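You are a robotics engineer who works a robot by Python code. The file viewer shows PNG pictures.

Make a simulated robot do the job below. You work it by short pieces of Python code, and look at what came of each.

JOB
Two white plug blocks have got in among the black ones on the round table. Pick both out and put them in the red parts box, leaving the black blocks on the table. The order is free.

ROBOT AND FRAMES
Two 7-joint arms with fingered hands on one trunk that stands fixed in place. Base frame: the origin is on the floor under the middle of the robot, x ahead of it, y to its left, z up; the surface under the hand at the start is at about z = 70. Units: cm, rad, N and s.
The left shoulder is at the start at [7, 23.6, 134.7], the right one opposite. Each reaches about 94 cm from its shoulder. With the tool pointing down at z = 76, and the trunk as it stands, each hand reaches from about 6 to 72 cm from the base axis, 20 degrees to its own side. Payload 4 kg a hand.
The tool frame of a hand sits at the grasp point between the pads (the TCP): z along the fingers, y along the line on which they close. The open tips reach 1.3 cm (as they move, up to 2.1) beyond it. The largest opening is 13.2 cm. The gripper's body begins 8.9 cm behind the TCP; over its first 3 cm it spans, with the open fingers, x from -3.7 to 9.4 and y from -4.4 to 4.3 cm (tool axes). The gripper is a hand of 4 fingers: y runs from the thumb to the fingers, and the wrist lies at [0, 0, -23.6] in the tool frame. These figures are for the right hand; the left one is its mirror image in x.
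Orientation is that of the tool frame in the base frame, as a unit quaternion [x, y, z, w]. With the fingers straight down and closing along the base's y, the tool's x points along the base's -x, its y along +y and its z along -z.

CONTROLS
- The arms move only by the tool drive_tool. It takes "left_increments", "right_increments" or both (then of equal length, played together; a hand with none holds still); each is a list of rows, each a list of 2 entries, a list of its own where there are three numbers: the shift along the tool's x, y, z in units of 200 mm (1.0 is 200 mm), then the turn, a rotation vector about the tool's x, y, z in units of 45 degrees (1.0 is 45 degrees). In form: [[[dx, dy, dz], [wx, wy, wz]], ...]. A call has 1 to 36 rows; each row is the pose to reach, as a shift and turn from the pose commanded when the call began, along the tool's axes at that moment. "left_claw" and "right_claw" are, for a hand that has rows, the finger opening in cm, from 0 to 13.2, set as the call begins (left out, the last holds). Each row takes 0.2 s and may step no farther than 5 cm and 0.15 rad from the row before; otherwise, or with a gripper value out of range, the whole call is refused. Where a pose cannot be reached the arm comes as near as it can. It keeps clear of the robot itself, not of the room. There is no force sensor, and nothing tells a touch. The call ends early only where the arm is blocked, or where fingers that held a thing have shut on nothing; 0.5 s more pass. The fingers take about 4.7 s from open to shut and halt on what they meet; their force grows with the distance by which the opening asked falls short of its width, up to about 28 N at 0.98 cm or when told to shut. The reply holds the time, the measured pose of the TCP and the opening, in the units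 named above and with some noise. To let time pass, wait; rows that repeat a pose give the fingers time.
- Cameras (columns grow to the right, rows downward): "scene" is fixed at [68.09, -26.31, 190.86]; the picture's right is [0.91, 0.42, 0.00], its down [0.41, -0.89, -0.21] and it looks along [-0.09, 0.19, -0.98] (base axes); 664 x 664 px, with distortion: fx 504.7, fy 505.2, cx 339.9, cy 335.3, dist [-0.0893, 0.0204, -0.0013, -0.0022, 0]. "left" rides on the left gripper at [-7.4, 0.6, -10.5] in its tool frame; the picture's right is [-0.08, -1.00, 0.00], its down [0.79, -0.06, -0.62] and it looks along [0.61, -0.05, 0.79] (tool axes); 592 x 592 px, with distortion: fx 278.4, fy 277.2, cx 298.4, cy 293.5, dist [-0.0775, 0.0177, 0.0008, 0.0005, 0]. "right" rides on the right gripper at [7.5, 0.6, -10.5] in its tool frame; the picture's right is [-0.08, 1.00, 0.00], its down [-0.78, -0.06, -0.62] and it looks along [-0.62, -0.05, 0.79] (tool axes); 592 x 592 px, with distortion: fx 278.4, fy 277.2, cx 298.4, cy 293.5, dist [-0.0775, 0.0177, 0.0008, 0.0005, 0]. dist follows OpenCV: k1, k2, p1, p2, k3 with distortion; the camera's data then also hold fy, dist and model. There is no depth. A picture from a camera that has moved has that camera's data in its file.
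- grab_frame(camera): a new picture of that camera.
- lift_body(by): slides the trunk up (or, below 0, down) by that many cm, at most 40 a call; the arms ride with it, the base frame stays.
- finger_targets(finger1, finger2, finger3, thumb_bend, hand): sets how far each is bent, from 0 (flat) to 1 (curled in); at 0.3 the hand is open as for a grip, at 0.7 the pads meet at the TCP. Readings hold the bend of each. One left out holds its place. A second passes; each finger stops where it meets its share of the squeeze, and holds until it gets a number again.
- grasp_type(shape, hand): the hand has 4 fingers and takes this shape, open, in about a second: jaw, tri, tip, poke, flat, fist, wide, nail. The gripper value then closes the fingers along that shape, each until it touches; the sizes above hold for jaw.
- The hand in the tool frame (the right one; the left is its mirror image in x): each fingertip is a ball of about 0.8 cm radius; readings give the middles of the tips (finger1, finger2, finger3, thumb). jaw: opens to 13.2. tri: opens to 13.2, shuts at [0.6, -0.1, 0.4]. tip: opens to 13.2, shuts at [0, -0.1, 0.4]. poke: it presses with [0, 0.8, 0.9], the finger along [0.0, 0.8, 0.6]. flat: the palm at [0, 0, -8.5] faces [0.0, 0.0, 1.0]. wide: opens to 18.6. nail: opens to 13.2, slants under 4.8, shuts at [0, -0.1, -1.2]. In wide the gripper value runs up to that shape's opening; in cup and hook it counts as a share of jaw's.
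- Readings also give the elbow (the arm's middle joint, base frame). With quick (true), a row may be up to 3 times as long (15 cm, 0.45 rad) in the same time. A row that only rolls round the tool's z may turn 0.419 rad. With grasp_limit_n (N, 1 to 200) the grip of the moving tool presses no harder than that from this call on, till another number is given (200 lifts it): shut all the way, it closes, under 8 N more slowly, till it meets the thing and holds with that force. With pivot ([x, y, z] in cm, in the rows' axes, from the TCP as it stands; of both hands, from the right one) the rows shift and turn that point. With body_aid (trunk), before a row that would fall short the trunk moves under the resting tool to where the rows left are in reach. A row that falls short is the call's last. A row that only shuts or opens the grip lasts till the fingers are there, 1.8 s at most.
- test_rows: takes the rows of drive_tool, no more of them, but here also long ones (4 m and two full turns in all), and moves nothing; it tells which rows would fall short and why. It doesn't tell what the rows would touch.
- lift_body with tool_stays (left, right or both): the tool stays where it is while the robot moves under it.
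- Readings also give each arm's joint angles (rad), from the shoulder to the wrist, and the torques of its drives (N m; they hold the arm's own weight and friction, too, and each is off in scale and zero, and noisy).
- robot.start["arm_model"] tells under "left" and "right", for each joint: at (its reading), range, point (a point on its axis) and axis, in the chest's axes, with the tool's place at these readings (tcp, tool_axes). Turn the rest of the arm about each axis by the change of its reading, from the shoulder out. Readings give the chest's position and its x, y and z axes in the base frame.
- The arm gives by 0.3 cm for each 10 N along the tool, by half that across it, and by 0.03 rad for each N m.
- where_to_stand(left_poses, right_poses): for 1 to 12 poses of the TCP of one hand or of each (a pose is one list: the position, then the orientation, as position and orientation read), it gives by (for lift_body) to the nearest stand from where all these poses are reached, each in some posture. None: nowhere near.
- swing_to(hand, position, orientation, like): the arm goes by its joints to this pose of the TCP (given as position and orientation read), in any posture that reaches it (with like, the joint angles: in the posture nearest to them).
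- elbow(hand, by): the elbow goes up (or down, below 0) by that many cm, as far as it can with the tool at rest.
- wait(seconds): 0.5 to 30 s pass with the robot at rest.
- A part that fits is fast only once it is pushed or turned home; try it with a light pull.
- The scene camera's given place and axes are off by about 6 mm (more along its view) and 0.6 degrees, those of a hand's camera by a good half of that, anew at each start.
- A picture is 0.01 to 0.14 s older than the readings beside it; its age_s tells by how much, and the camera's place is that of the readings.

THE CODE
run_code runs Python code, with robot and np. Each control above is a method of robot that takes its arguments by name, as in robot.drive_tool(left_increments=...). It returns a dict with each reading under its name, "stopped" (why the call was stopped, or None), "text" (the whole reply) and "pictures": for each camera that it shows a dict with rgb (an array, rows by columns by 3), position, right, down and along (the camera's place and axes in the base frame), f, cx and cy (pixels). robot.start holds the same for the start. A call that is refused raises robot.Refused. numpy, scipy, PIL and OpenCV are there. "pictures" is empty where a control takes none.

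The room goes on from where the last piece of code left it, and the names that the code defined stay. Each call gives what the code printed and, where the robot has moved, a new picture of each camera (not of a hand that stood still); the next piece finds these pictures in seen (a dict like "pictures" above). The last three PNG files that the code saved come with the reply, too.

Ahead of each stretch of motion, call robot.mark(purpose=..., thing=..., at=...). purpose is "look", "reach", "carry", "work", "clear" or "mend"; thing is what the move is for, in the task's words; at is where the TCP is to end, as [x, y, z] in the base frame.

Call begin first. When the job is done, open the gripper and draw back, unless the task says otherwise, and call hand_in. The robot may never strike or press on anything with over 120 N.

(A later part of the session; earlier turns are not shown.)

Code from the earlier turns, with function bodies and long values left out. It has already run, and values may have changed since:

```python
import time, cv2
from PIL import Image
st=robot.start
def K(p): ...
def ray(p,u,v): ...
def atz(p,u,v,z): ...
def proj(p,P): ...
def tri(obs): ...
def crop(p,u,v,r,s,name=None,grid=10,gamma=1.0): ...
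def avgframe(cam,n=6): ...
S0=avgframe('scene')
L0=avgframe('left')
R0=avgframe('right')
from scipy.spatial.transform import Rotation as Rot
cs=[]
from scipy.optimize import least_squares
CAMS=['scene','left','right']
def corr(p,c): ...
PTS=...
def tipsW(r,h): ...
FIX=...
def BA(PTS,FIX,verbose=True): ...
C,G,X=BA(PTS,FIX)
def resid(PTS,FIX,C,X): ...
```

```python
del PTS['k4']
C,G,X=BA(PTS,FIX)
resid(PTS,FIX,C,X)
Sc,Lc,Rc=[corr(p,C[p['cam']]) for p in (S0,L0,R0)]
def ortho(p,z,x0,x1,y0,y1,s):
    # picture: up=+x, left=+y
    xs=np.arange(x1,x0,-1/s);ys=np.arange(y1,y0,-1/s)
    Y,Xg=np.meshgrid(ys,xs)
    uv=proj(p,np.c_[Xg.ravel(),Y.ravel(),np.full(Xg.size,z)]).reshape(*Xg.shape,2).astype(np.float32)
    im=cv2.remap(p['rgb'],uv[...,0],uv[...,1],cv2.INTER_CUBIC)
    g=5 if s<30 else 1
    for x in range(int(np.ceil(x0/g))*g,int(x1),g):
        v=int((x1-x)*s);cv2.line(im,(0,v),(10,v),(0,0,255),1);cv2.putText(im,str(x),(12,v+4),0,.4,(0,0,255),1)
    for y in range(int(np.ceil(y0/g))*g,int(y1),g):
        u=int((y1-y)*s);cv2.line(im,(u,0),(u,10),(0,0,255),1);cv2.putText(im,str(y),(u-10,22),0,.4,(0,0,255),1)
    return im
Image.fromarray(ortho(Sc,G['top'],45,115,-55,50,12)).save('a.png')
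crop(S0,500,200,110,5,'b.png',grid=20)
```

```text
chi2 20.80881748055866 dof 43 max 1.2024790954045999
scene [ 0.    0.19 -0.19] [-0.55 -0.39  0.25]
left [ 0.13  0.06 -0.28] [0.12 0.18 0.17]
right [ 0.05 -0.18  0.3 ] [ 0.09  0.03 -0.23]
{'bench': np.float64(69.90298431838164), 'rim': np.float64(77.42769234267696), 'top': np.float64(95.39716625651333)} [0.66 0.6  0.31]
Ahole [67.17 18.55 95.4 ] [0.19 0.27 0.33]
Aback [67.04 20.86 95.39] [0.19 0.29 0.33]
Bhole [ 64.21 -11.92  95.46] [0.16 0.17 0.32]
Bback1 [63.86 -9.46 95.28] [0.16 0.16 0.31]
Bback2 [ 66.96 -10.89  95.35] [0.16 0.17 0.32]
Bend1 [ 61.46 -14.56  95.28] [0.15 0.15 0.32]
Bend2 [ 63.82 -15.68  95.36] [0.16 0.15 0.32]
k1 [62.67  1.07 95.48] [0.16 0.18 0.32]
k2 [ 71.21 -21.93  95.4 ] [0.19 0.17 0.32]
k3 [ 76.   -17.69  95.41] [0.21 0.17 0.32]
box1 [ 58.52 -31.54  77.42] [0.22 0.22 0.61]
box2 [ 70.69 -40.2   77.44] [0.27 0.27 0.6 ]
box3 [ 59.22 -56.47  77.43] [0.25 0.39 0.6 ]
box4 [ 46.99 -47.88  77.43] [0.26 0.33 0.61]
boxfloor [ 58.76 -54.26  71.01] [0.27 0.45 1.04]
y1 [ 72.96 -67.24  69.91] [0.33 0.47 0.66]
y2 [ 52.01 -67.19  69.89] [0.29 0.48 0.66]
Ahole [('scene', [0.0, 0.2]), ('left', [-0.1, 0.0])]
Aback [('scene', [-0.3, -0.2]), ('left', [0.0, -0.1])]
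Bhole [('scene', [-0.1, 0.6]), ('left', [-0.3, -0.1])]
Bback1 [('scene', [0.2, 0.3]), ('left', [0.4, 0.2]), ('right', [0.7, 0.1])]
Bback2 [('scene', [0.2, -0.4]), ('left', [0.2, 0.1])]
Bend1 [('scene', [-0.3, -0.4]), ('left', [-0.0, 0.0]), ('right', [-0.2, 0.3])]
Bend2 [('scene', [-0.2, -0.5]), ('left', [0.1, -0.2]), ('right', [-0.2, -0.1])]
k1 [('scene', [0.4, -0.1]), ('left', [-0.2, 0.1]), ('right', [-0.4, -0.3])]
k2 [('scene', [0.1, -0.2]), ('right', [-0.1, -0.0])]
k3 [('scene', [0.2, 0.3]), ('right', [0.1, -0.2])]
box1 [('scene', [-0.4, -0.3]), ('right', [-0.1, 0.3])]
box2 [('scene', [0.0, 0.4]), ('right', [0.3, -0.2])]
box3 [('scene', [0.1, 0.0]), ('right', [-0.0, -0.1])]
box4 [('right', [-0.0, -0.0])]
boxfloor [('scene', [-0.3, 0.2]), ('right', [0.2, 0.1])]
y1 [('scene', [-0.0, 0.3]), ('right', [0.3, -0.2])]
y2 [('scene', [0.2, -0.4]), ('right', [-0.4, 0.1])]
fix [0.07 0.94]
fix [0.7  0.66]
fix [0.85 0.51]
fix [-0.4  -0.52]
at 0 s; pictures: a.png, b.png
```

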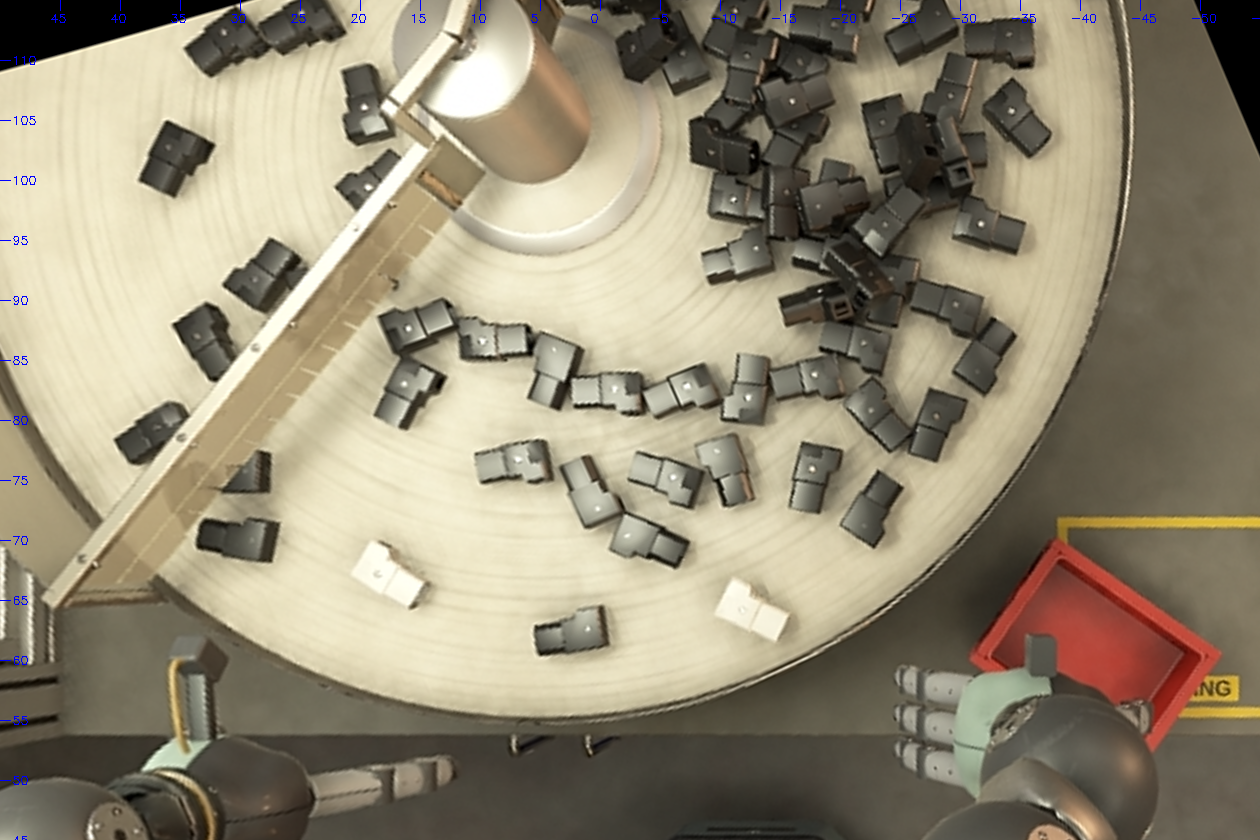

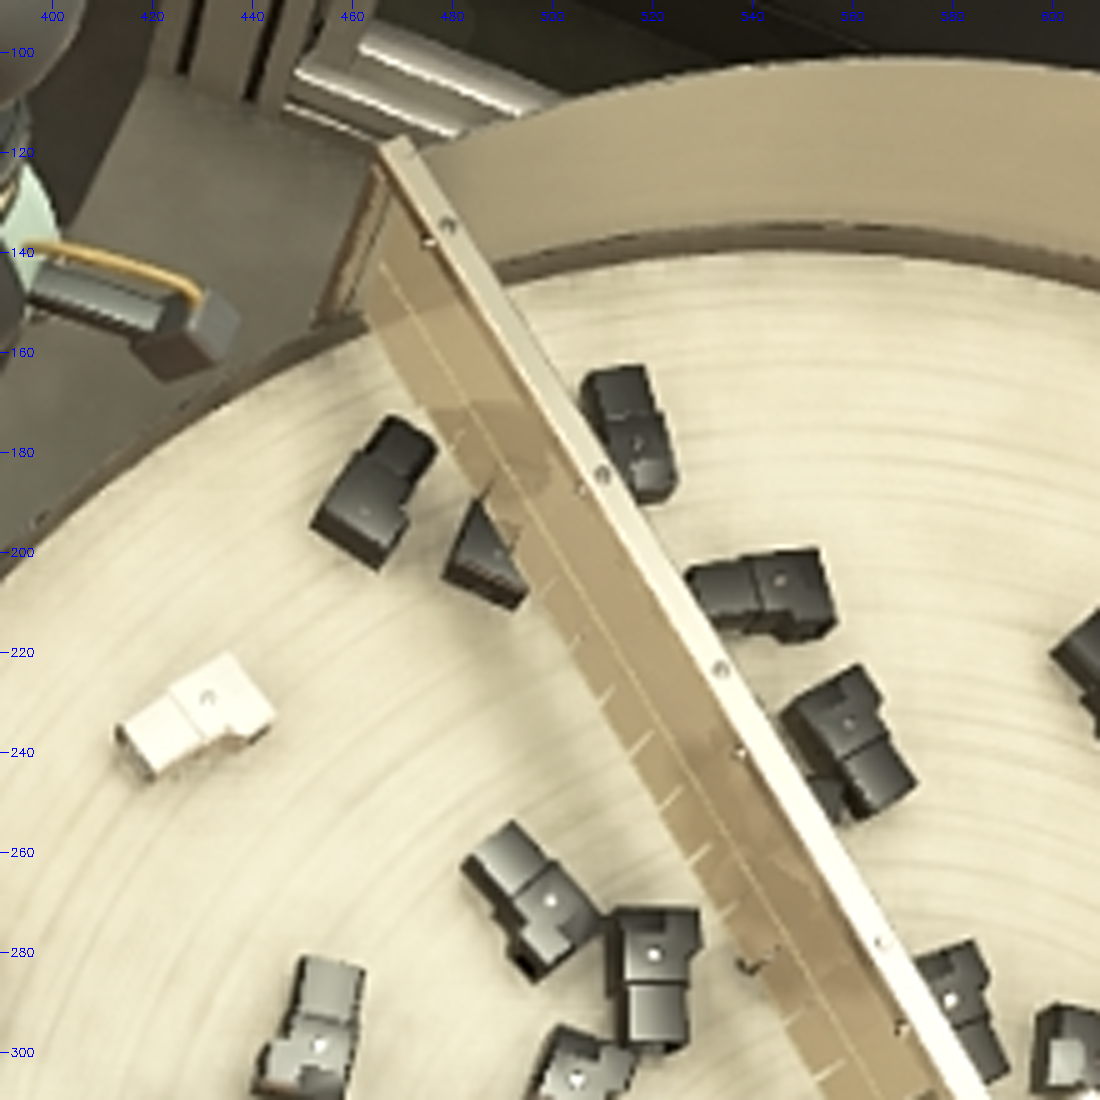

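```python
def zbelow(p,P,u,v):
    o,d=ray(p,u,v); t=((P[:2]-o[:2])@d[:2])/(d[:2]@d[:2]); Q=o+t*d; return Q
print(zbelow(Lc,X['Bback1'],514.5,94.5), zbelow(Lc,X['Bback2'],545,57.5))
print(zbelow(Rc,X['Bend1'],456,179.5), zbelow(Rc,X['Bend2'],443,198))
Pk=atz(Rc,576,202,95.4);print(Pk,zbelow(Rc,Pk,563.5,198))
Image.fromarray(np.vstack([np.hstack([ortho(p,95.4,61,72,12,23,50) for p in (Sc,Lc)]),np.hstack([ortho(p,95.4,58,69,-18,-7,50) for p in (Sc,Lc)])])).save('a.png')
# rim top
def circ(P):
    A=np.c_[2*P[:,:2],np.ones(len(P))];s=np.linalg.lstsq(A,(P[:,:2]**2).sum(1),rcond=None)[0];return s[:2],np.sqrt(s[2]+s[0]**2+s[1]**2)
Image.fromarray(np.vstack([ortho(p,95.4,50,72,-30,30,20) for p in (Sc,Lc,Rc)])).save('b.png')
def ori(yaw,lean=0,roll=0):
    return Rot.from_euler('z',yaw,degrees=True)*Rot.from_quat([0,1,0,0])*Rot.from_euler('y',-lean,degrees=True)*Rot.from_euler('x',roll,degrees=True)
print(ori(60,15).as_matrix())
def pose(P,R): return [float(a) for a in P]+[float(a) for a in R.as_quat()]
for lean in (0,10,15,20,25,30):
    try:
        r=robot.where_to_stand(right_poses=[pose([66.5,17.6,95],ori(60,lean))]);print(lean,r['text'])
    except Exception as e: print(e)
print(robot.where_to_stand(right_poses=[pose([64,-12.5,95],ori(64))])['text'])
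print(robot.where_to_stand(right_poses=[pose([61,-41,72],ori(55)),pose([56.8,-47,72],ori(55))])['text'])
```

```text
[63.83 -9.46 93.68] [ 66.99 -10.88  93.64]
[ 61.47 -14.56  93.94] [ 63.7  -15.59  93.84]
[64.35  0.54 95.4 ] [64.5   0.48 93.53]
[[-0.48 -0.87  0.13]
 [-0.84  0.5   0.22]
 [-0.26  0.   -0.97]]
0 by: None
10 by: None
15 by: None
20 by: -20.0
25 by: 0.0
30 by: -30.0
by: -10.0
by: -30.0
at 0 s; pictures: scene, a.png, b.png
```

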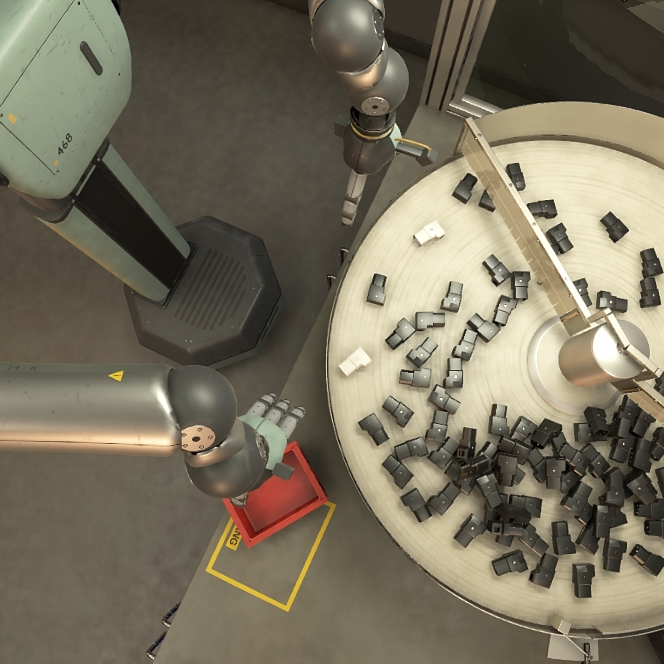

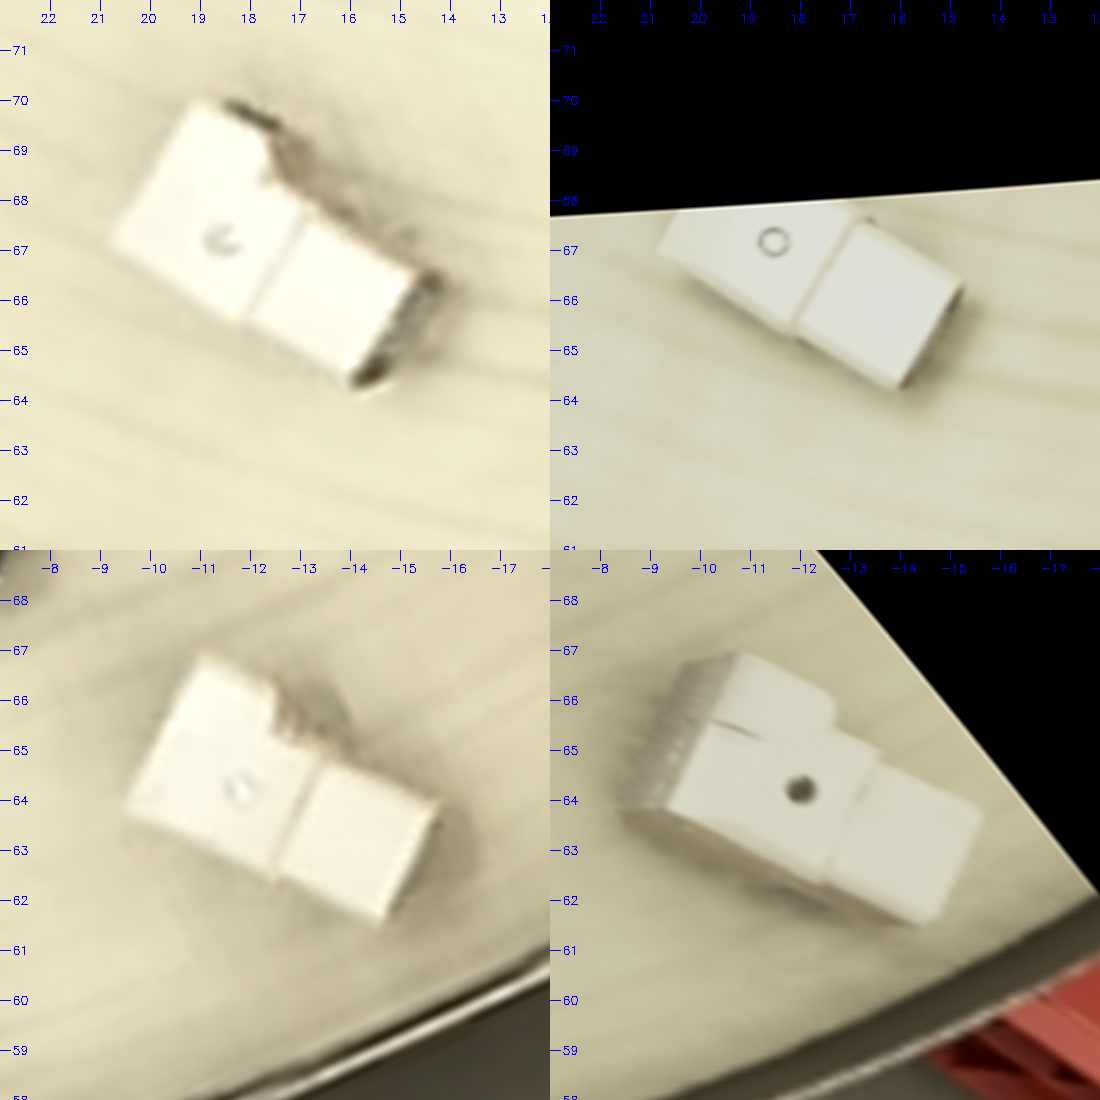

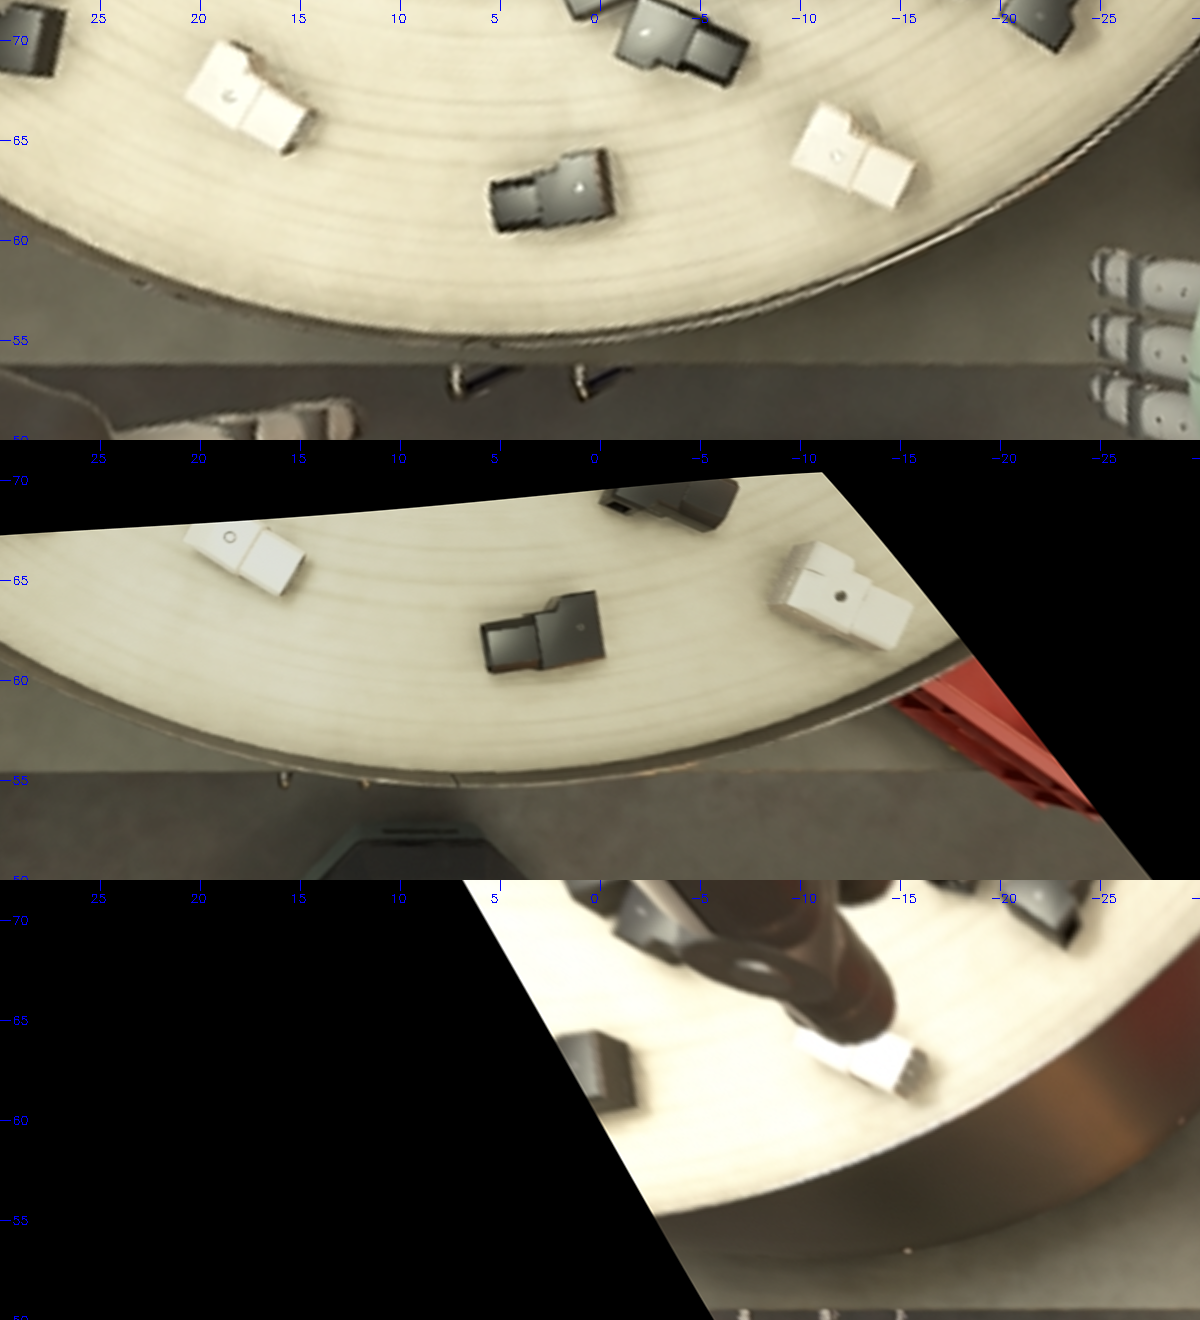

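```python
AM=st['arm_model']
def fk(h,q,dz=0,chest=None):
    m=AM[h];pts=np.array(m['point']);ax=np.array(m['axis']);ax=ax/np.linalg.norm(ax,axis=1)[:,None]
    R=np.eye(3);t=np.zeros(3);J=[];A=[]
    for i in range(7):
        J.append(R@pts[i]+t);A.append(R@ax[i])
        Ri=cv2.Rodrigues(ax[i]*(q[i]-m['at'][i]))[0]
        t=R@(pts[i]-Ri@pts[i])+t;R=R@Ri
    Cx=np.array(st['chest axes']).T;cp=np.array(st['chest position'])+[0,0,dz]
    return Cx@(R@np.array(m['tcp'])+t)+cp, Cx@R@np.array(m['tool_axes']).T, np.array(J)@Cx.T+cp, np.array(A)@Cx.T
print(fk('right',st['right_joint angles'])[:3])
def ik(h,P,R,q0,dz=0,w=.02):
    rg=np.array(AM[h]['range']);Rm=R.as_matrix()
    def f(q):
        p,r,_,_=fk(h,q,dz)
        return np.r_[p-P,20*cv2.Rodrigues(r@Rm.T)[0].ravel(),w*(q-q0)]
    def jac(q):
        p,r,J,A=fk(h,q,dz)
        return np.vstack([np.cross(A,p-J).T,20*A.T,w*np.eye(7)])
    s=least_squares(f,np.clip(q0,rg[:,0]+.051,rg[:,1]-.051),jac,bounds=(rg[:,0]+.05,rg[:,1]-.05),max_nfev=100)
    return s.x,np.linalg.norm(s.fun[:6])
from scipy.spatial.transform import Slerp
def follow(h,q,P1,R1,dz0=0,dz1=0,n=12):
    P0,R0_,_,_=fk(h,q,dz0);sl=Slerp([0,1],Rot.concatenate([Rot.from_matrix(R0_),R1]));em=0
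    for s in np.linspace(0,1,n+1)[1:]:
        q,e=ik(h,P0+(np.array(P1)-P0)*s,sl(s),q,dz0+(dz1-dz0)*s);em=max(em,e)
    return q,e,em
qr=np.array(st['right_joint angles']);ql=np.array(st['left_joint angles'])
for dz in (0,-10,-20,-30):
    print('dz',dz)
    for nm,P,yaw in (('B',[64,-12.5,95],64),('A',[66.5,17.6,95],58),('box1',[61,-41,72],55),('box2',[56.8,-47,72],55)):
        for lean,roll in ((0,0),(10,0),(20,0),(30,0)):
            q,e,em=follow('right',qr,P,ori(yaw,lean,roll),0,dz)
            print(' ',nm,lean,roll,q,round(e,2),round(em,2),'elbow',fk('right',q,dz)[2][3])
```

```text
(array([ 58.14, -33.  , 117.67]), array([[-1., -0.,  0.],
       [-0.,  1.,  0.],
       [-0.,  0., -1.]]), array([[  7.09, -16.23, 134.73],
       [  7.09, -23.55, 134.74],
       [ 13.18, -29.36, 140.87],
       [ 29.93, -41.35, 154.18],
       [ 54.72, -29.68, 147.59],
       [ 58.03, -33.04, 141.31],
       [ 58.06, -33.03, 135.81]]))
dz 0
  B 0 0 [-1.1   2.52  0.67  1.82 -0.53  0.13  0.04] 11.72 11.72 elbow [ 34.33 -42.32 145.78]
  B 10 0 [-1.1   2.52  0.62  1.81 -0.41  0.13  0.05] 9.72 9.72 elbow [ 34.31 -42.43 145.66]
  B 20 0 [-1.1   2.52  0.56  1.81 -0.28  0.13  0.06] 8.08 8.08 elbow [ 34.27 -42.55 145.53]
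  B 30 0 [-1.1   2.52  0.49  1.81 -0.13  0.12  0.06] 7.01 7.01 elbow [ 34.23 -42.71 145.38]
  A 0 0 [-1.1   2.52  0.84  2.   -0.34  0.02  0.34] 29.93 29.93 elbow [ 34.37 -42.01 146.21]
  A 10 0 [-1.1   2.52  0.82  2.01 -0.28 -0.01  0.32] 28.43 28.43 elbow [ 34.37 -42.05 146.15]
  A 20 0 [-1.1   2.52  0.8   2.01 -0.22 -0.04  0.3 ] 27.17 27.17 elbow [ 34.37 -42.09 146.09]
  A 30 0 [-1.1   2.52  0.77  2.02 -0.15 -0.06  0.29] 26.21 26.21 elbow [ 34.36 -42.13 146.03]
  box1 0 0 [-1.1   2.52  0.01  1.72 -0.12  0.07  0.  ] 18.98 18.98 elbow [ 33.64 -43.87 144.67]
  box1 10 0 [-1.1   2.48 -0.    1.72 -0.05  0.06 -0.02] 18.57 18.57 elbow [ 32.87 -45.02 144.28]
  box1 20 0 [-1.1   2.4   0.    1.72  0.02  0.07 -0.07] 18.52 18.52 elbow [ 31.32 -47.07 143.49]
  box1 30 0 [-1.1   2.32  0.    1.72  0.07  0.08 -0.12] 18.82 18.82 elbow [ 29.64 -48.96 142.64]
  box2 0 0 [-1.1   2.34 -0.    1.7  -0.14  0.06 -0.18] 17.12 17.12 elbow [ 30.08 -48.49 142.87]
  box2 10 0 [-1.1   2.27 -0.    1.69 -0.08  0.07 -0.23] 16.65 16.65 elbow [ 28.36 -50.23 141.99]
  box2 20 0 [-1.1   2.19 -0.    1.69 -0.02  0.09 -0.27] 16.57 16.57 elbow [ 26.52 -51.82 141.06]
  box2 30 0 [-1.1   2.12  0.    1.68  0.04  0.13 -0.31] 16.86 16.86 elbow [ 24.6  -53.24 140.09]
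dz -10
  B 0 0 [-1.1   2.52  0.92  1.74 -0.83  0.23  0.03] 8.32 8.32 elbow [ 34.37 -41.89 136.42]
  B 10 0 [-1.1   2.52  0.87  1.73 -0.72  0.25  0.04] 5.79 5.79 elbow [ 34.37 -41.96 136.29]
  B 20 0 [-1.1   2.52  0.81  1.71 -0.58  0.27  0.05] 3.44 3.44 elbow [ 34.37 -42.06 136.13]
  B 30 0 [-1.1   2.52  0.72  1.7  -0.39  0.29  0.07] 1.42 1.42 elbow [ 34.35 -42.22 135.91]
  A 0 0 [-1.1   2.52  0.99  1.96 -0.43  0.07  0.38] 26.16 26.16 elbow [ 34.35 -41.78 136.61]
  A 10 0 [-1.1   2.52  0.96  1.97 -0.37  0.04  0.37] 24.32 24.32 elbow [ 34.36 -41.82 136.54]
  A 20 0 [-1.1   2.52  0.93  1.98 -0.3   0.    0.35] 22.71 22.71 elbow [ 34.36 -41.86 136.46]
  A 30 0 [-1.1   2.52  0.91  1.99 -0.23 -0.03  0.33] 21.39 21.39 elbow [ 34.37 -41.9  136.38]
  box1 0 0 [-1.1   2.52  0.09  1.64 -0.21  0.17 -0.  ] 10.57 10.57 elbow [ 33.76 -43.68 134.74]
  box1 10 0 [-1.1   2.52  0.03  1.64 -0.07  0.17  0.02] 9.85 9.85 elbow [ 33.67 -43.82 134.69]
  box1 20 0 [-1.1   2.47  0.    1.64  0.04  0.17  0.01] 9.76 9.76 elbow [ 32.84 -45.06 134.26]
  box1 30 0 [-1.1   2.38  0.01  1.64  0.12  0.17 -0.04] 10.18 10.18 elbow [ 30.96 -47.49 133.31]
  box2 0 0 [-1.1   2.48 -0.01  1.62 -0.17  0.19 -0.06] 8.63 8.63 elbow [ 33.02 -44.8  134.35]
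  box2 10 0 [-1.1   2.39 -0.01  1.61 -0.09  0.2  -0.12] 8.06 8.06 elbow [ 31.11 -47.31 133.39]
  box2 20 0 [-1.1   2.29  0.    1.61 -0.    0.22 -0.17] 8.0 8.0 elbow [ 28.96 -49.65 132.29]
  box2 30 0 [-1.1   2.2   0.01  1.6   0.08  0.25 -0.22] 8.44 8.44 elbow [ 26.65 -51.71 131.13]
dz -20
  B 0 0 [-1.1   2.52  1.19  1.66 -1.14  0.31 -0.03] 7.02 7.02 elbow [ 34.25 -41.55 127.18]
  B 10 0 [-1.1   2.52  1.16  1.63 -1.05  0.35 -0.03] 4.27 4.27 elbow [ 34.27 -41.58 127.09]
  B 20 0 [-1.1   2.52  1.11  1.6  -0.95  0.39 -0.02] 1.58 1.58 elbow [ 34.3  -41.62 126.97]
  B 30 0 [-0.99  2.52  0.88  1.65 -0.62  0.46  0.08] 0.0 0.0 elbow [ 32.94 -41.95 129.21]
  A 0 0 [-1.1   2.52  1.15  1.92 -0.55  0.14  0.42] 23.78 23.78 elbow [ 34.28 -41.58 127.08]
  A 10 0 [-1.1   2.52  1.13  1.93 -0.48  0.1   0.41] 21.62 21.62 elbow [ 34.29 -41.61 127.  ]
  A 20 0 [-1.1   2.52  1.1   1.94 -0.4   0.06  0.39] 19.66 19.66 elbow [ 34.31 -41.64 126.92]
  A 30 0 [-1.1   2.52  1.06  1.95 -0.32  0.01  0.38] 17.94 17.94 elbow [ 34.32 -41.68 126.82]
  box1 0 0 [-1.1   2.52  0.25  1.51 -0.45  0.36 -0.07] 3.73 3.73 elbow [ 33.98 -43.27 124.95]
  box1 10 0 [-1.1   2.52  0.15  1.49 -0.22  0.41 -0.01] 2.31 2.31 elbow [ 33.84 -43.54 124.81]
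  box1 20 0 [-1.1   2.52  0.01  1.49  0.07  0.41  0.07] 1.88 1.88 elbow [ 33.64 -43.88 124.67]
  box1 30 0 [-1.1   2.4   0.02  1.5   0.18  0.4   0.01] 2.41 2.41 elbow [ 31.33 -47.05 123.5 ]
  box2 0 0 [-1.1   2.52  0.11  1.46 -0.38  0.44 -0.1 ] 1.42 1.42 elbow [ 33.79 -43.64 124.76]
  box2 10 0 [-1.1   2.5  -0.02  1.44 -0.09  0.49 -0.03] 0.49 0.49 elbow [ 33.24 -44.48 124.47]
  box2 20 0 [-1.1   2.36  0.    1.43  0.02  0.51 -0.09] 0.44 0.44 elbow [ 30.57 -47.94 123.11]
  box2 30 0 [-1.1   2.23  0.03  1.44  0.13  0.52 -0.15] 1.04 1.04 elbow [ 27.64 -50.88 121.63]
dz -30
  B 0 0 [-1.1   2.52  1.45  1.56 -1.41  0.34 -0.12] 7.46 7.46 elbow [ 34.   -41.38 117.94]
  B 10 0 [-1.1   2.52  1.43  1.53 -1.34  0.38 -0.12] 4.66 4.66 elbow [ 34.02 -41.39 117.89]
  B 20 0 [-1.1   2.52  1.41  1.5  -1.27  0.43 -0.12] 1.89 1.89 elbow [ 34.05 -41.4  117.82]
  B 30 0 [-0.89  2.52  1.02  1.57 -0.84  0.6   0.05] 0.0 0.0 elbow [ 31.27 -41.74 122.09]
  A 0 0 [-1.1   2.52  1.32  1.86 -0.67  0.2   0.44] 22.83 22.83 elbow [ 34.14 -41.44 117.58]
  A 10 0 [-1.1   2.52  1.3   1.87 -0.6   0.16  0.43] 20.42 20.42 elbow [ 34.16 -41.45 117.51]
  A 20 0 [-1.1   2.52  1.27  1.88 -0.52  0.12  0.43] 18.16 18.16 elbow [ 34.19 -41.47 117.43]
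  A 30 0 [-1.1   2.52  1.24  1.89 -0.44  0.08  0.42] 16.08 16.08 elbow [ 34.21 -41.5  117.33]
  box1 0 0 [-1.09  2.52  0.51  1.33 -0.9   0.54 -0.27] 0.0 0.0 elbow [ 34.1  -42.67 115.76]
  box1 10 0 [-1.02  2.41  0.43  1.43 -0.68  0.55 -0.23] 0.0 0.0 elbow [ 31.23 -45.89 116.34]
  box1 20 0 [-0.99  2.27  0.42  1.47 -0.54  0.54 -0.25] 0.0 0.0 elbow [ 28.25 -49.24 115.18]
  box1 30 0 [-1.    2.14  0.44  1.49 -0.42  0.56 -0.29] 0.0 0.0 elbow [ 25.39 -52.04 113.09]
  box2 0 0 [-0.97  2.41  0.34  1.44 -0.82  0.53 -0.33] 0.0 0.0 elbow [ 30.63 -46.   117.32]
  box2 10 0 [-0.91  2.28  0.32  1.48 -0.7   0.53 -0.36] 0.0 0.0 elbow [ 27.32 -49.37 116.61]
  box2 20 0 [-0.89  2.13  0.33  1.49 -0.62  0.56 -0.41] 0.0 0.0 elbow [ 24.   -52.38 114.71]
  box2 30 0 [-0.89  2.    0.35  1.49 -0.52  0.61 -0.47] 0.0 0.0 elbow [ 21.01 -54.64 112.25]
at 0 s; pictures: none, as the robot has not moved
```

```python
rng=np.random.default_rng(0)
def ikm(h,P,R,dz,q0):
    # maximise the margin to the limits
    rg=np.array(AM[h]['range']);mid=rg.mean(1);half=(rg[:,1]-rg[:,0])/2;Rm=R.as_matrix();P=np.array(P)
    def f(q):
        p,r,_,_=fk(h,q,dz)
        return np.r_[p-P,20*cv2.Rodrigues(r@Rm.T)[0].ravel(),.2*((q-mid)/half)**3]
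    def jac(q):
        p,r,J,A=fk(h,q,dz)
        return np.vstack([np.cross(A,p-J).T,20*A.T,np.diag(.6*((q-mid)/half)**2/half)])
    s=least_squares(f,np.clip(q0,rg[:,0]+.021,rg[:,1]-.021),jac,bounds=(rg[:,0]+.02,rg[:,1]-.02),max_nfev=80)
    return s.x,np.linalg.norm(s.fun[:6])
def allik(h,P,R,dz,n=14):
    rg=np.array(AM[h]['range']);out=[];best=99
    for i in range(n):
        q,e=ikm(h,P,R,dz,rng.uniform(rg[:,0],rg[:,1]));best=min(best,e)
        if e<.15 and all(np.abs(q-o).max()>.6 for o in out): out.append(q)
    return out,best
t=time.time()
for dz in (0,-10,-20,-30):
    for nm,P,yaw,lean in (('B',[64,-12.5,95],64,0),('B',[64,-12.5,95],64,20),('A',[66.5,17.6,95],58,20),('A',[66.5,17.6,95],58,30),('box1',[61,-41,72],55,0),('box1',[61,-41,72],55,20)):
        o,b=allik('right',P,ori(yaw,lean),dz)
        print(dz,nm,lean,round(b,2))
        for q in o: print('     ',q,fk('right',q,dz)[2][3])
print(time.time()-t)
```

```text
0 B 0 0.0
      [ 0.64 -0.16 -0.03  1.28 -0.31 -1.94 -2.28] [ 30.03 -17.94 109.08]
      [ 1.66  0.2  -2.1   1.09 -1.15  0.31 -0.18] [ 41.68 -27.73 136.16]
0 B 20 0.0
      [ 0.6  -0.1  -0.18  1.35  1.06 -1.9   2.8 ] [ 29.05 -19.41 107.97]
      [ 1.49  0.56 -1.76  1.37 -0.99  0.08 -0.29] [ 37.97 -39.43 131.53]
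0 A 20 0.0
      [ 1.04 -0.35 -0.44  0.52 -0.9  -1.1  -1.13] [ 36.28 -10.32 120.99]
      [ 1.5  -0.36 -2.07  0.54 -0.88  0.36  0.09] [ 38.47  -8.8  131.04]
0 A 30 0.0
      [ 1.31 -0.1  -1.52  0.84 -0.92 -0.16 -0.21] [ 40.26 -17.12 126.1 ]
0 box1 0 0.0
      [ 0.83  0.1   0.58  0.36  0.72 -1.02  2.64] [ 34.3  -28.6  113.52]
      [ 1.13  0.34 -2.33  0.37 -0.72  0.56 -0.5 ] [ 36.44 -33.06 118.49]
      [1.12 0.24 2.55 0.31 0.76 0.55 1.16] [ 35.95 -33.5  117.88]
      [ 0.72  0.34 -0.03  0.45 -0.65 -1.1  -2.14] [ 30.96 -35.04 112.06]
0 box1 20 0.0
      [ 1.    0.61 -1.7   0.52 -0.72  0.42 -0.91] [ 32.33 -40.81 117.96]
      [ 0.87  0.12  1.15  0.46  0.78 -0.99  2.13] [ 33.9  -30.66 113.59]
-10 B 0 0.0
      [ 1.9   0.2  -2.19  1.21 -1.15  0.49 -0.11] [ 40.4  -27.95 134.07]
-10 B 20 0.0
      [ 1.75  0.58 -1.87  1.48 -1.03  0.23 -0.15] [ 37.49 -40.04 129.21]
-10 A 20 0.0
      [ 1.21 -0.38 -0.32  0.52 -1.21 -1.2  -0.86] [ 37.99  -9.85 116.16]
      [ 1.7  -0.29 -1.97  0.71 -1.    0.38  0.15] [ 39.44 -10.86 127.65]
-10 A 30 0.0
      [ 1.57 -0.06 -1.68  1.01 -0.96  0.02  0.07] [ 41.59 -18.48 124.51]
-10 box1 0 0.0
      [ 1.29  0.64 -1.83  0.82 -1.1   0.11 -0.72] [ 35.44 -41.72 115.66]
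      [ 0.72  0.08  0.24  0.8   1.13 -1.46  2.39] [ 32.26 -27.24 100.88]
      [ 0.62  0.28  0.31  0.88 -0.99 -1.54 -1.95] [ 28.9  -33.95  99.59]
-10 box1 20 0.0
      [ 1.31  0.1   2.02  0.84  1.23 -0.24  1.15] [ 39.87 -29.96 114.72]
      [ 1.11  0.88 -1.54  0.99 -0.91  0.2  -0.85] [ 29.13 -48.28 113.81]
      [ 0.72  0.03  0.68  0.94  1.04 -1.5   2.15] [ 31.85 -26.63 100.37]
-20 B 0 0.0
      [ 2.11  0.15 -2.29  1.22 -1.17  0.71 -0.11] [ 37.88 -26.54 130.84]
-20 B 20 0.0
      [ 1.99  0.55 -1.96  1.49 -1.07  0.42 -0.08] [ 35.92 -39.36 126.34]
-20 A 20 0.01
      [ 1.93 -0.3  -2.07  0.77 -0.97  0.61  0.28] [ 38.01 -10.8  124.59]
-20 A 30 0.0
      [ 1.82 -0.06 -1.77  1.05 -0.97  0.23  0.24] [ 40.68 -18.34 122.52]
-20 box1 0 0.0
      [ 1.64 -0.09  2.15  1.14  1.06  0.29  1.07] [ 41.95 -23.13 115.33]
      [ 0.63  0.3  -0.12  1.17  0.97 -1.96  2.73] [ 29.2  -33.55  89.69]
      [ 0.64  0.1   0.53  1.24 -0.73 -1.92 -2.32] [ 29.68 -28.57  88.65]
      [ 1.57  0.74 -2.02  1.1  -1.17  0.2  -0.56] [ 34.63 -44.91 113.44]
-20 box1 20 0.0
      [1.67 0.1  2.26 1.18 1.18 0.07 0.87] [ 41.42 -29.55 116.01]
      [ 0.72 -0.02  0.99  1.27 -0.88 -1.91 -2.5 ] [ 31.32 -25.47  89.73]
      [ 1.37  1.01 -1.68  1.24 -1.    0.22 -0.7 ] [ 27.65 -51.34 110.15]
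      [ 0.59  0.15  0.35  1.27  0.9  -1.91  2.51] [ 28.63 -29.75  88.02]
-30 B 0 6.92
-30 B 20 0.0
      [ 2.21  0.48 -2.05  1.42 -1.1   0.64 -0.07] [ 33.63 -37.24 122.75]
      [ 2.4  -0.35  2.55  1.37  1.28  0.54  1.3 ] [ 31.54 -13.43 127.44]
-30 A 20 0.01
      [ 2.14 -0.35 -2.26  0.73 -0.82  0.93  0.45] [ 35.    -9.46 120.18]
-30 A 30 0.0
      [ 2.03 -0.11 -1.85  0.98 -0.97  0.48  0.31] [ 38.08 -16.89 119.26]
-30 box1 0 0.0
      [ 1.86  0.75 -2.19  1.24 -1.24  0.33 -0.49] [ 33.55 -45.47 110.69]
      [ 1.89 -0.1   2.22  1.29  1.05  0.46  0.97] [ 40.76 -22.62 113.75]
      [-1.09  2.51  0.52  1.33 -0.91  0.54 -0.28] [ 34.07 -42.77 115.64]
-30 box1 20 0.0
      [ 1.69  1.06 -1.86  1.36 -1.11  0.3  -0.6 ] [ 26.61 -52.42 106.14]
      [-0.98  2.29  0.38  1.48 -0.5   0.55 -0.23] [ 28.42 -48.9  115.64]
      [1.94 0.11 2.32 1.36 1.14 0.28 0.78] [ 39.82 -29.55 115.16]
3.33687686920166
at 0 s; pictures: none, as the robot has not moved
```

```python
qn=np.array([1.66,0.2,-2.1,1.09,-1.15,0.31,-0.18])
for P,yaw,lean in (([62,-16,112],64,0),([62,-16,110],64,10),([58,-25,112],50,10)):
    q1,e=ikm('right',P,ori(yaw,lean),0,qn);print(P,q1,e)
    for s in np.linspace(0,1,11):
        p,r,J,_=fk('right',qr+(q1-qr)*s);print('  ',round(s,1),p,'z',r[:,2],'elbow',J[3])
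rim=np.array([atz(Lc,u/2,v/2,95.4) for u,v in ((100,90),(300,222),(500,307),(690,345),(850,351),(1050,323),(1170,280))]);print(circ(rim))
for uv in ((0,350),(66,418),(0,215),(30,225)): print(uv,atz(Rc,*uv,70))
```

```text
[62, -16, 112] [ 2.08  0.3  -2.24  1.37 -1.17  0.58 -0.09] 0.001831553860978697
   0.0 [ 58.14 -33.   117.67] z [ 0.  0. -1.] elbow [ 29.93 -41.35 154.18]
   0.1 [ 54.79 -48.21 122.02] z [ 0.12  0.03 -0.99] elbow [ 21.35 -48.13 154.97]
   0.2 [ 48.79 -57.57 120.28] z [ 0.2   0.13 -0.97] elbow [ 13.81 -53.44 151.41]
   0.3 [ 44.73 -59.7  113.72] z [ 0.26  0.29 -0.92] elbow [  9.38 -56.91 144.66]
   0.4 [ 44.74 -54.91 106.03] z [ 0.27  0.48 -0.84] elbow [  9.22 -58.3  136.81]
   0.5 [ 47.89 -45.08 100.71] z [ 0.22  0.64 -0.73] elbow [ 13.27 -57.58 130.23]
   0.6 [ 51.65 -33.13  99.12] z [ 0.08  0.74 -0.67] elbow [ 20.24 -54.89 126.89]
   0.7 [ 54.17 -22.27 100.26] z [-0.07  0.72 -0.68] elbow [ 28.09 -50.52 127.8 ]
   0.8 [ 55.67 -15.12 102.55] z [-0.18  0.58 -0.79] elbow [ 34.63 -44.86 132.8 ]
   0.9 [ 57.89 -13.1  105.78] z [-0.16  0.33 -0.93] elbow [ 38.1  -38.34 140.7 ]
   1.0 [ 62. -16. 112.] z [ 0.  0. -1.] elbow [ 37.6  -31.34 149.71]
[62, -16, 110] [ 1.99  0.5  -2.08  1.5  -1.12  0.4  -0.09] 0.001152554574837825
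   0.0 [ 58.14 -33.   117.67] z [ 0.  0. -1.] elbow [ 29.93 -41.35 154.18]
   0.1 [ 55.35 -47.38 122.19] z [ 0.13  0.   -0.99] elbow [ 21.8  -47.57 155.31]
   0.2 [ 49.92 -56.89 121.45] z [ 0.21  0.07 -0.97] elbow [ 14.43 -52.62 152.56]
   0.3 [ 45.79 -60.24 116.1 ] z [ 0.27  0.2  -0.94] elbow [  9.59 -56.18 146.8 ]
   0.4 [ 45.17 -57.43 108.99] z [ 0.3   0.36 -0.88] elbow [  8.41 -58.06 139.66]
   0.5 [ 47.82 -49.67 103.27] z [ 0.28  0.52 -0.81] elbow [ 11.05 -58.17 133.14]
   0.6 [ 51.8  -39.12 100.68] z [ 0.2   0.63 -0.75] elbow [ 16.71 -56.58 129.01]
   0.7 [ 55.16 -28.4  101.02] z [ 0.09  0.67 -0.74] elbow [ 23.83 -53.48 128.41]
   0.8 [ 57.29 -19.98 102.96] z [-0.01  0.6  -0.8 ] elbow [ 30.58 -49.14 131.59]
   0.9 [ 59.12 -15.62 105.7 ] z [-0.02  0.42 -0.91] elbow [ 35.26 -43.85 137.94]
   1.0 [ 62. -16. 110.] z [ 0.08  0.16 -0.98] elbow [ 36.73 -37.94 146.16]
[58, -25, 112] [ 2.1   0.76 -2.11  1.71 -1.18  0.34  0.07] 0.001242058684977774
   0.0 [ 58.14 -33.   117.67] z [ 0.  0. -1.] elbow [ 29.93 -41.35 154.18]
   0.1 [ 55.16 -46.86 122.7 ] z [ 0.12 -0.03 -0.99] elbow [ 21.86 -46.92 156.  ]
   0.2 [ 49.56 -56.24 122.94] z [ 0.2   0.02 -0.98] elbow [ 14.34 -51.61 154.15]
   0.3 [ 44.94 -60.09 118.74] z [ 0.25  0.12 -0.96] elbow [  8.99 -55.17 149.34]
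   0.4 [ 43.52 -58.41 112.51] z [ 0.28  0.27 -0.92] elbow [  6.91 -57.44 142.99]
   0.5 [ 45.3  -52.28 107.09] z [ 0.28  0.42 -0.87] elbow [  8.38 -58.34 136.88]
   0.6 [ 48.71 -43.55 104.25] z [ 0.22  0.53 -0.82] elbow [ 12.8  -57.9  132.68]
   0.7 [ 51.95 -34.54 104.06] z [ 0.14  0.57 -0.81] elbow [ 18.89 -56.22 131.54]
   0.8 [ 54.22 -27.46 105.57] z [ 0.06  0.52 -0.85] elbow [ 24.99 -53.47 133.88]
   0.9 [ 55.95 -24.   108.07] z [ 0.05  0.37 -0.93] elbow [ 29.5  -49.87 139.33]
   1.0 [ 58. -25. 112.] z [ 0.11  0.13 -0.98] elbow [ 31.2  -45.63 146.87]
(array([104.88,   5.73]), np.float64(50.271165764332366))
(0, 350) [ 112.78 -139.37   70.  ]
(66, 418) [ 158.42 -144.14   70.  ]
(0, 215) [  67.99 -102.28   70.  ]
(30, 225) [ 71.02 -96.61  70.  ]
at 0 s; pictures: none, as the robot has not moved
```

```python
def show(r,h='right'):
    print('stopped',r['stopped'],'t',r['time_s'])
    for k in ('position','orientation','width','shape','bend','fingertips','joint angles','elbow'): print(' ',k,r[h+'_'+k])
    print('  chest',r['chest position'])
uB=X['Bback1']-X['Bend1'];print(np.degrees(np.arctan2(uB[1],uB[0])))
yawB=63.5
PB=np.array([63.85,-12.45,94.9])
Ph=np.array([63.85,-12.45,110.])
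q1,e=ikm('right',Ph,ori(yawB),0,qn);print(q1,e)
robot.mark(purpose='reach',thing='near white plug block',at=PB.tolist())
try:
    r=robot.swing_to(hand='right',position=Ph.tolist(),orientation=ori(yawB).as_quat().tolist(),like=q1.tolist())
    print(r['text'])
except robot.Refused as e: print('refused',e)
```

```text
64.82994909212634
[ 2.01  0.19 -2.24  1.23 -1.16  0.59 -0.08] 0.002245461775988537
time_s: 7.2
left_position: [54.56, 12.37, 116.49]
left_orientation: [0.0, 1.0, 0.0, 0.0]
left_width: 13.18
left_shape: jaw
left_bend: [0.3, 0.3, 0.3, 0.3]
left_fingertips: [[-2.34, 7.38, 0.46], [0.02, 7.37, 0.54], [2.32, 7.43, 0.47], [-0.03, -7.57, 0.4]]
left_joint angles: [2.077, 0.419, -1.902, 1.653, -1.421, 0.445, -1.951]
left_joint torques: [21.79, 1.05, 9.78, -1.82, 0.28, -0.16, 0.31]
left_elbow: [36.33, 35.06, 149.78]
right_position: [63.85, -12.46, 109.9]
right_orientation: [-0.527, 0.85, 0.001, 0.0]
right_width: 13.18
right_shape: jaw
right_bend: [0.3, 0.3, 0.3, 0.3]
right_fingertips: [[2.32, 7.31, 0.52], [-0.03, 7.4, 0.48], [-2.24, 7.43, 0.51], [0.08, -7.43, 0.4]]
right_joint angles: [2.002, 0.209, -2.192, 1.255, -1.192, 0.557, -0.089]
right_joint torques: [27.24, -1.94, 8.14, -8.32, -0.24, -0.18, 0.05]
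right_elbow: [39.3, -28.01, 147.57]
trunk travel left (down, up): [-82.7, 11.3]
chest position: [0.62, 0.06, 134.67]
chest axes: [[1.0, 0.0, -0.0043], [0.0, 1.0, -0.0002], [0.0043, 0.0002, 1.0]]
at 7 s; pictures: scene, right
```

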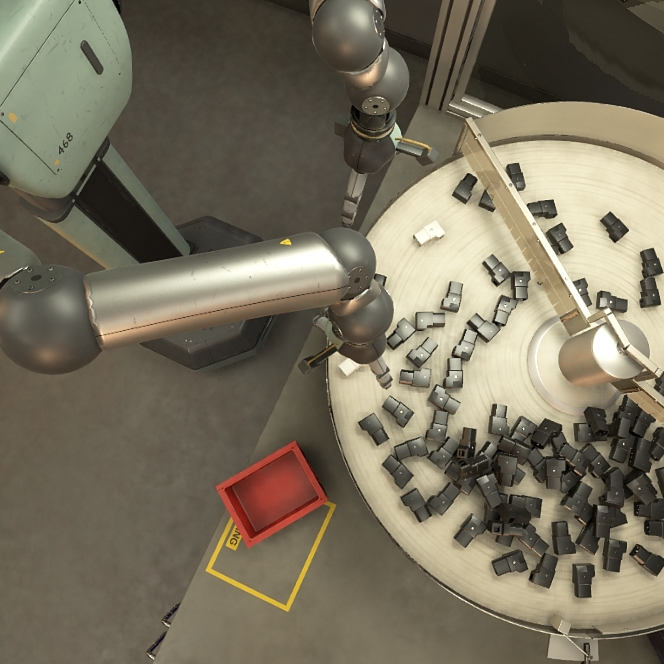

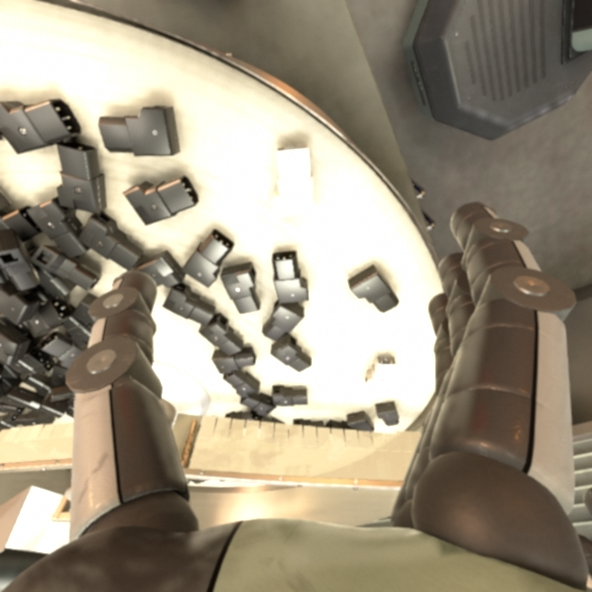

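```python
R1=avgframe('right');R1['cam']='right'
S1=avgframe('scene');S1['cam']='scene'
R1c=corr(R1,C['right'])
cs=[]
for k in ('k1','k2','k3','Bend1'):
    u,v=proj(R1c,X[k])[0];print(k,u,v)
    c=crop(R1,u,v,30,10,gamma=.8 if k[0]=='k' else 3)
    for kk in X:
        x,y=proj(R1c,X[kk])[0]
        if abs(x-u)<30 and abs(y-v)<30: cv2.circle(c,(int((x-int(u-30)+.5)*10),int((y-int(v-30)+.5)*10)),3,(0,255,0),-1)
    cs.append(c)
Image.fromarray(np.vstack([np.hstack(cs[:2]),np.hstack(cs[2:])])).save('a.png')
crop(R1,330,400,120,5,'b.png',grid=20,gamma=1.5)
```

```text
k1 370.29993427233507 287.8435027419323
k2 159.2923502371208 133.55367410606354
k3 156.99593994057975 206.92769656664294
Bend1 311.1653127737317 148.93587394260595
at 7 s; pictures: a.png, b.png
```

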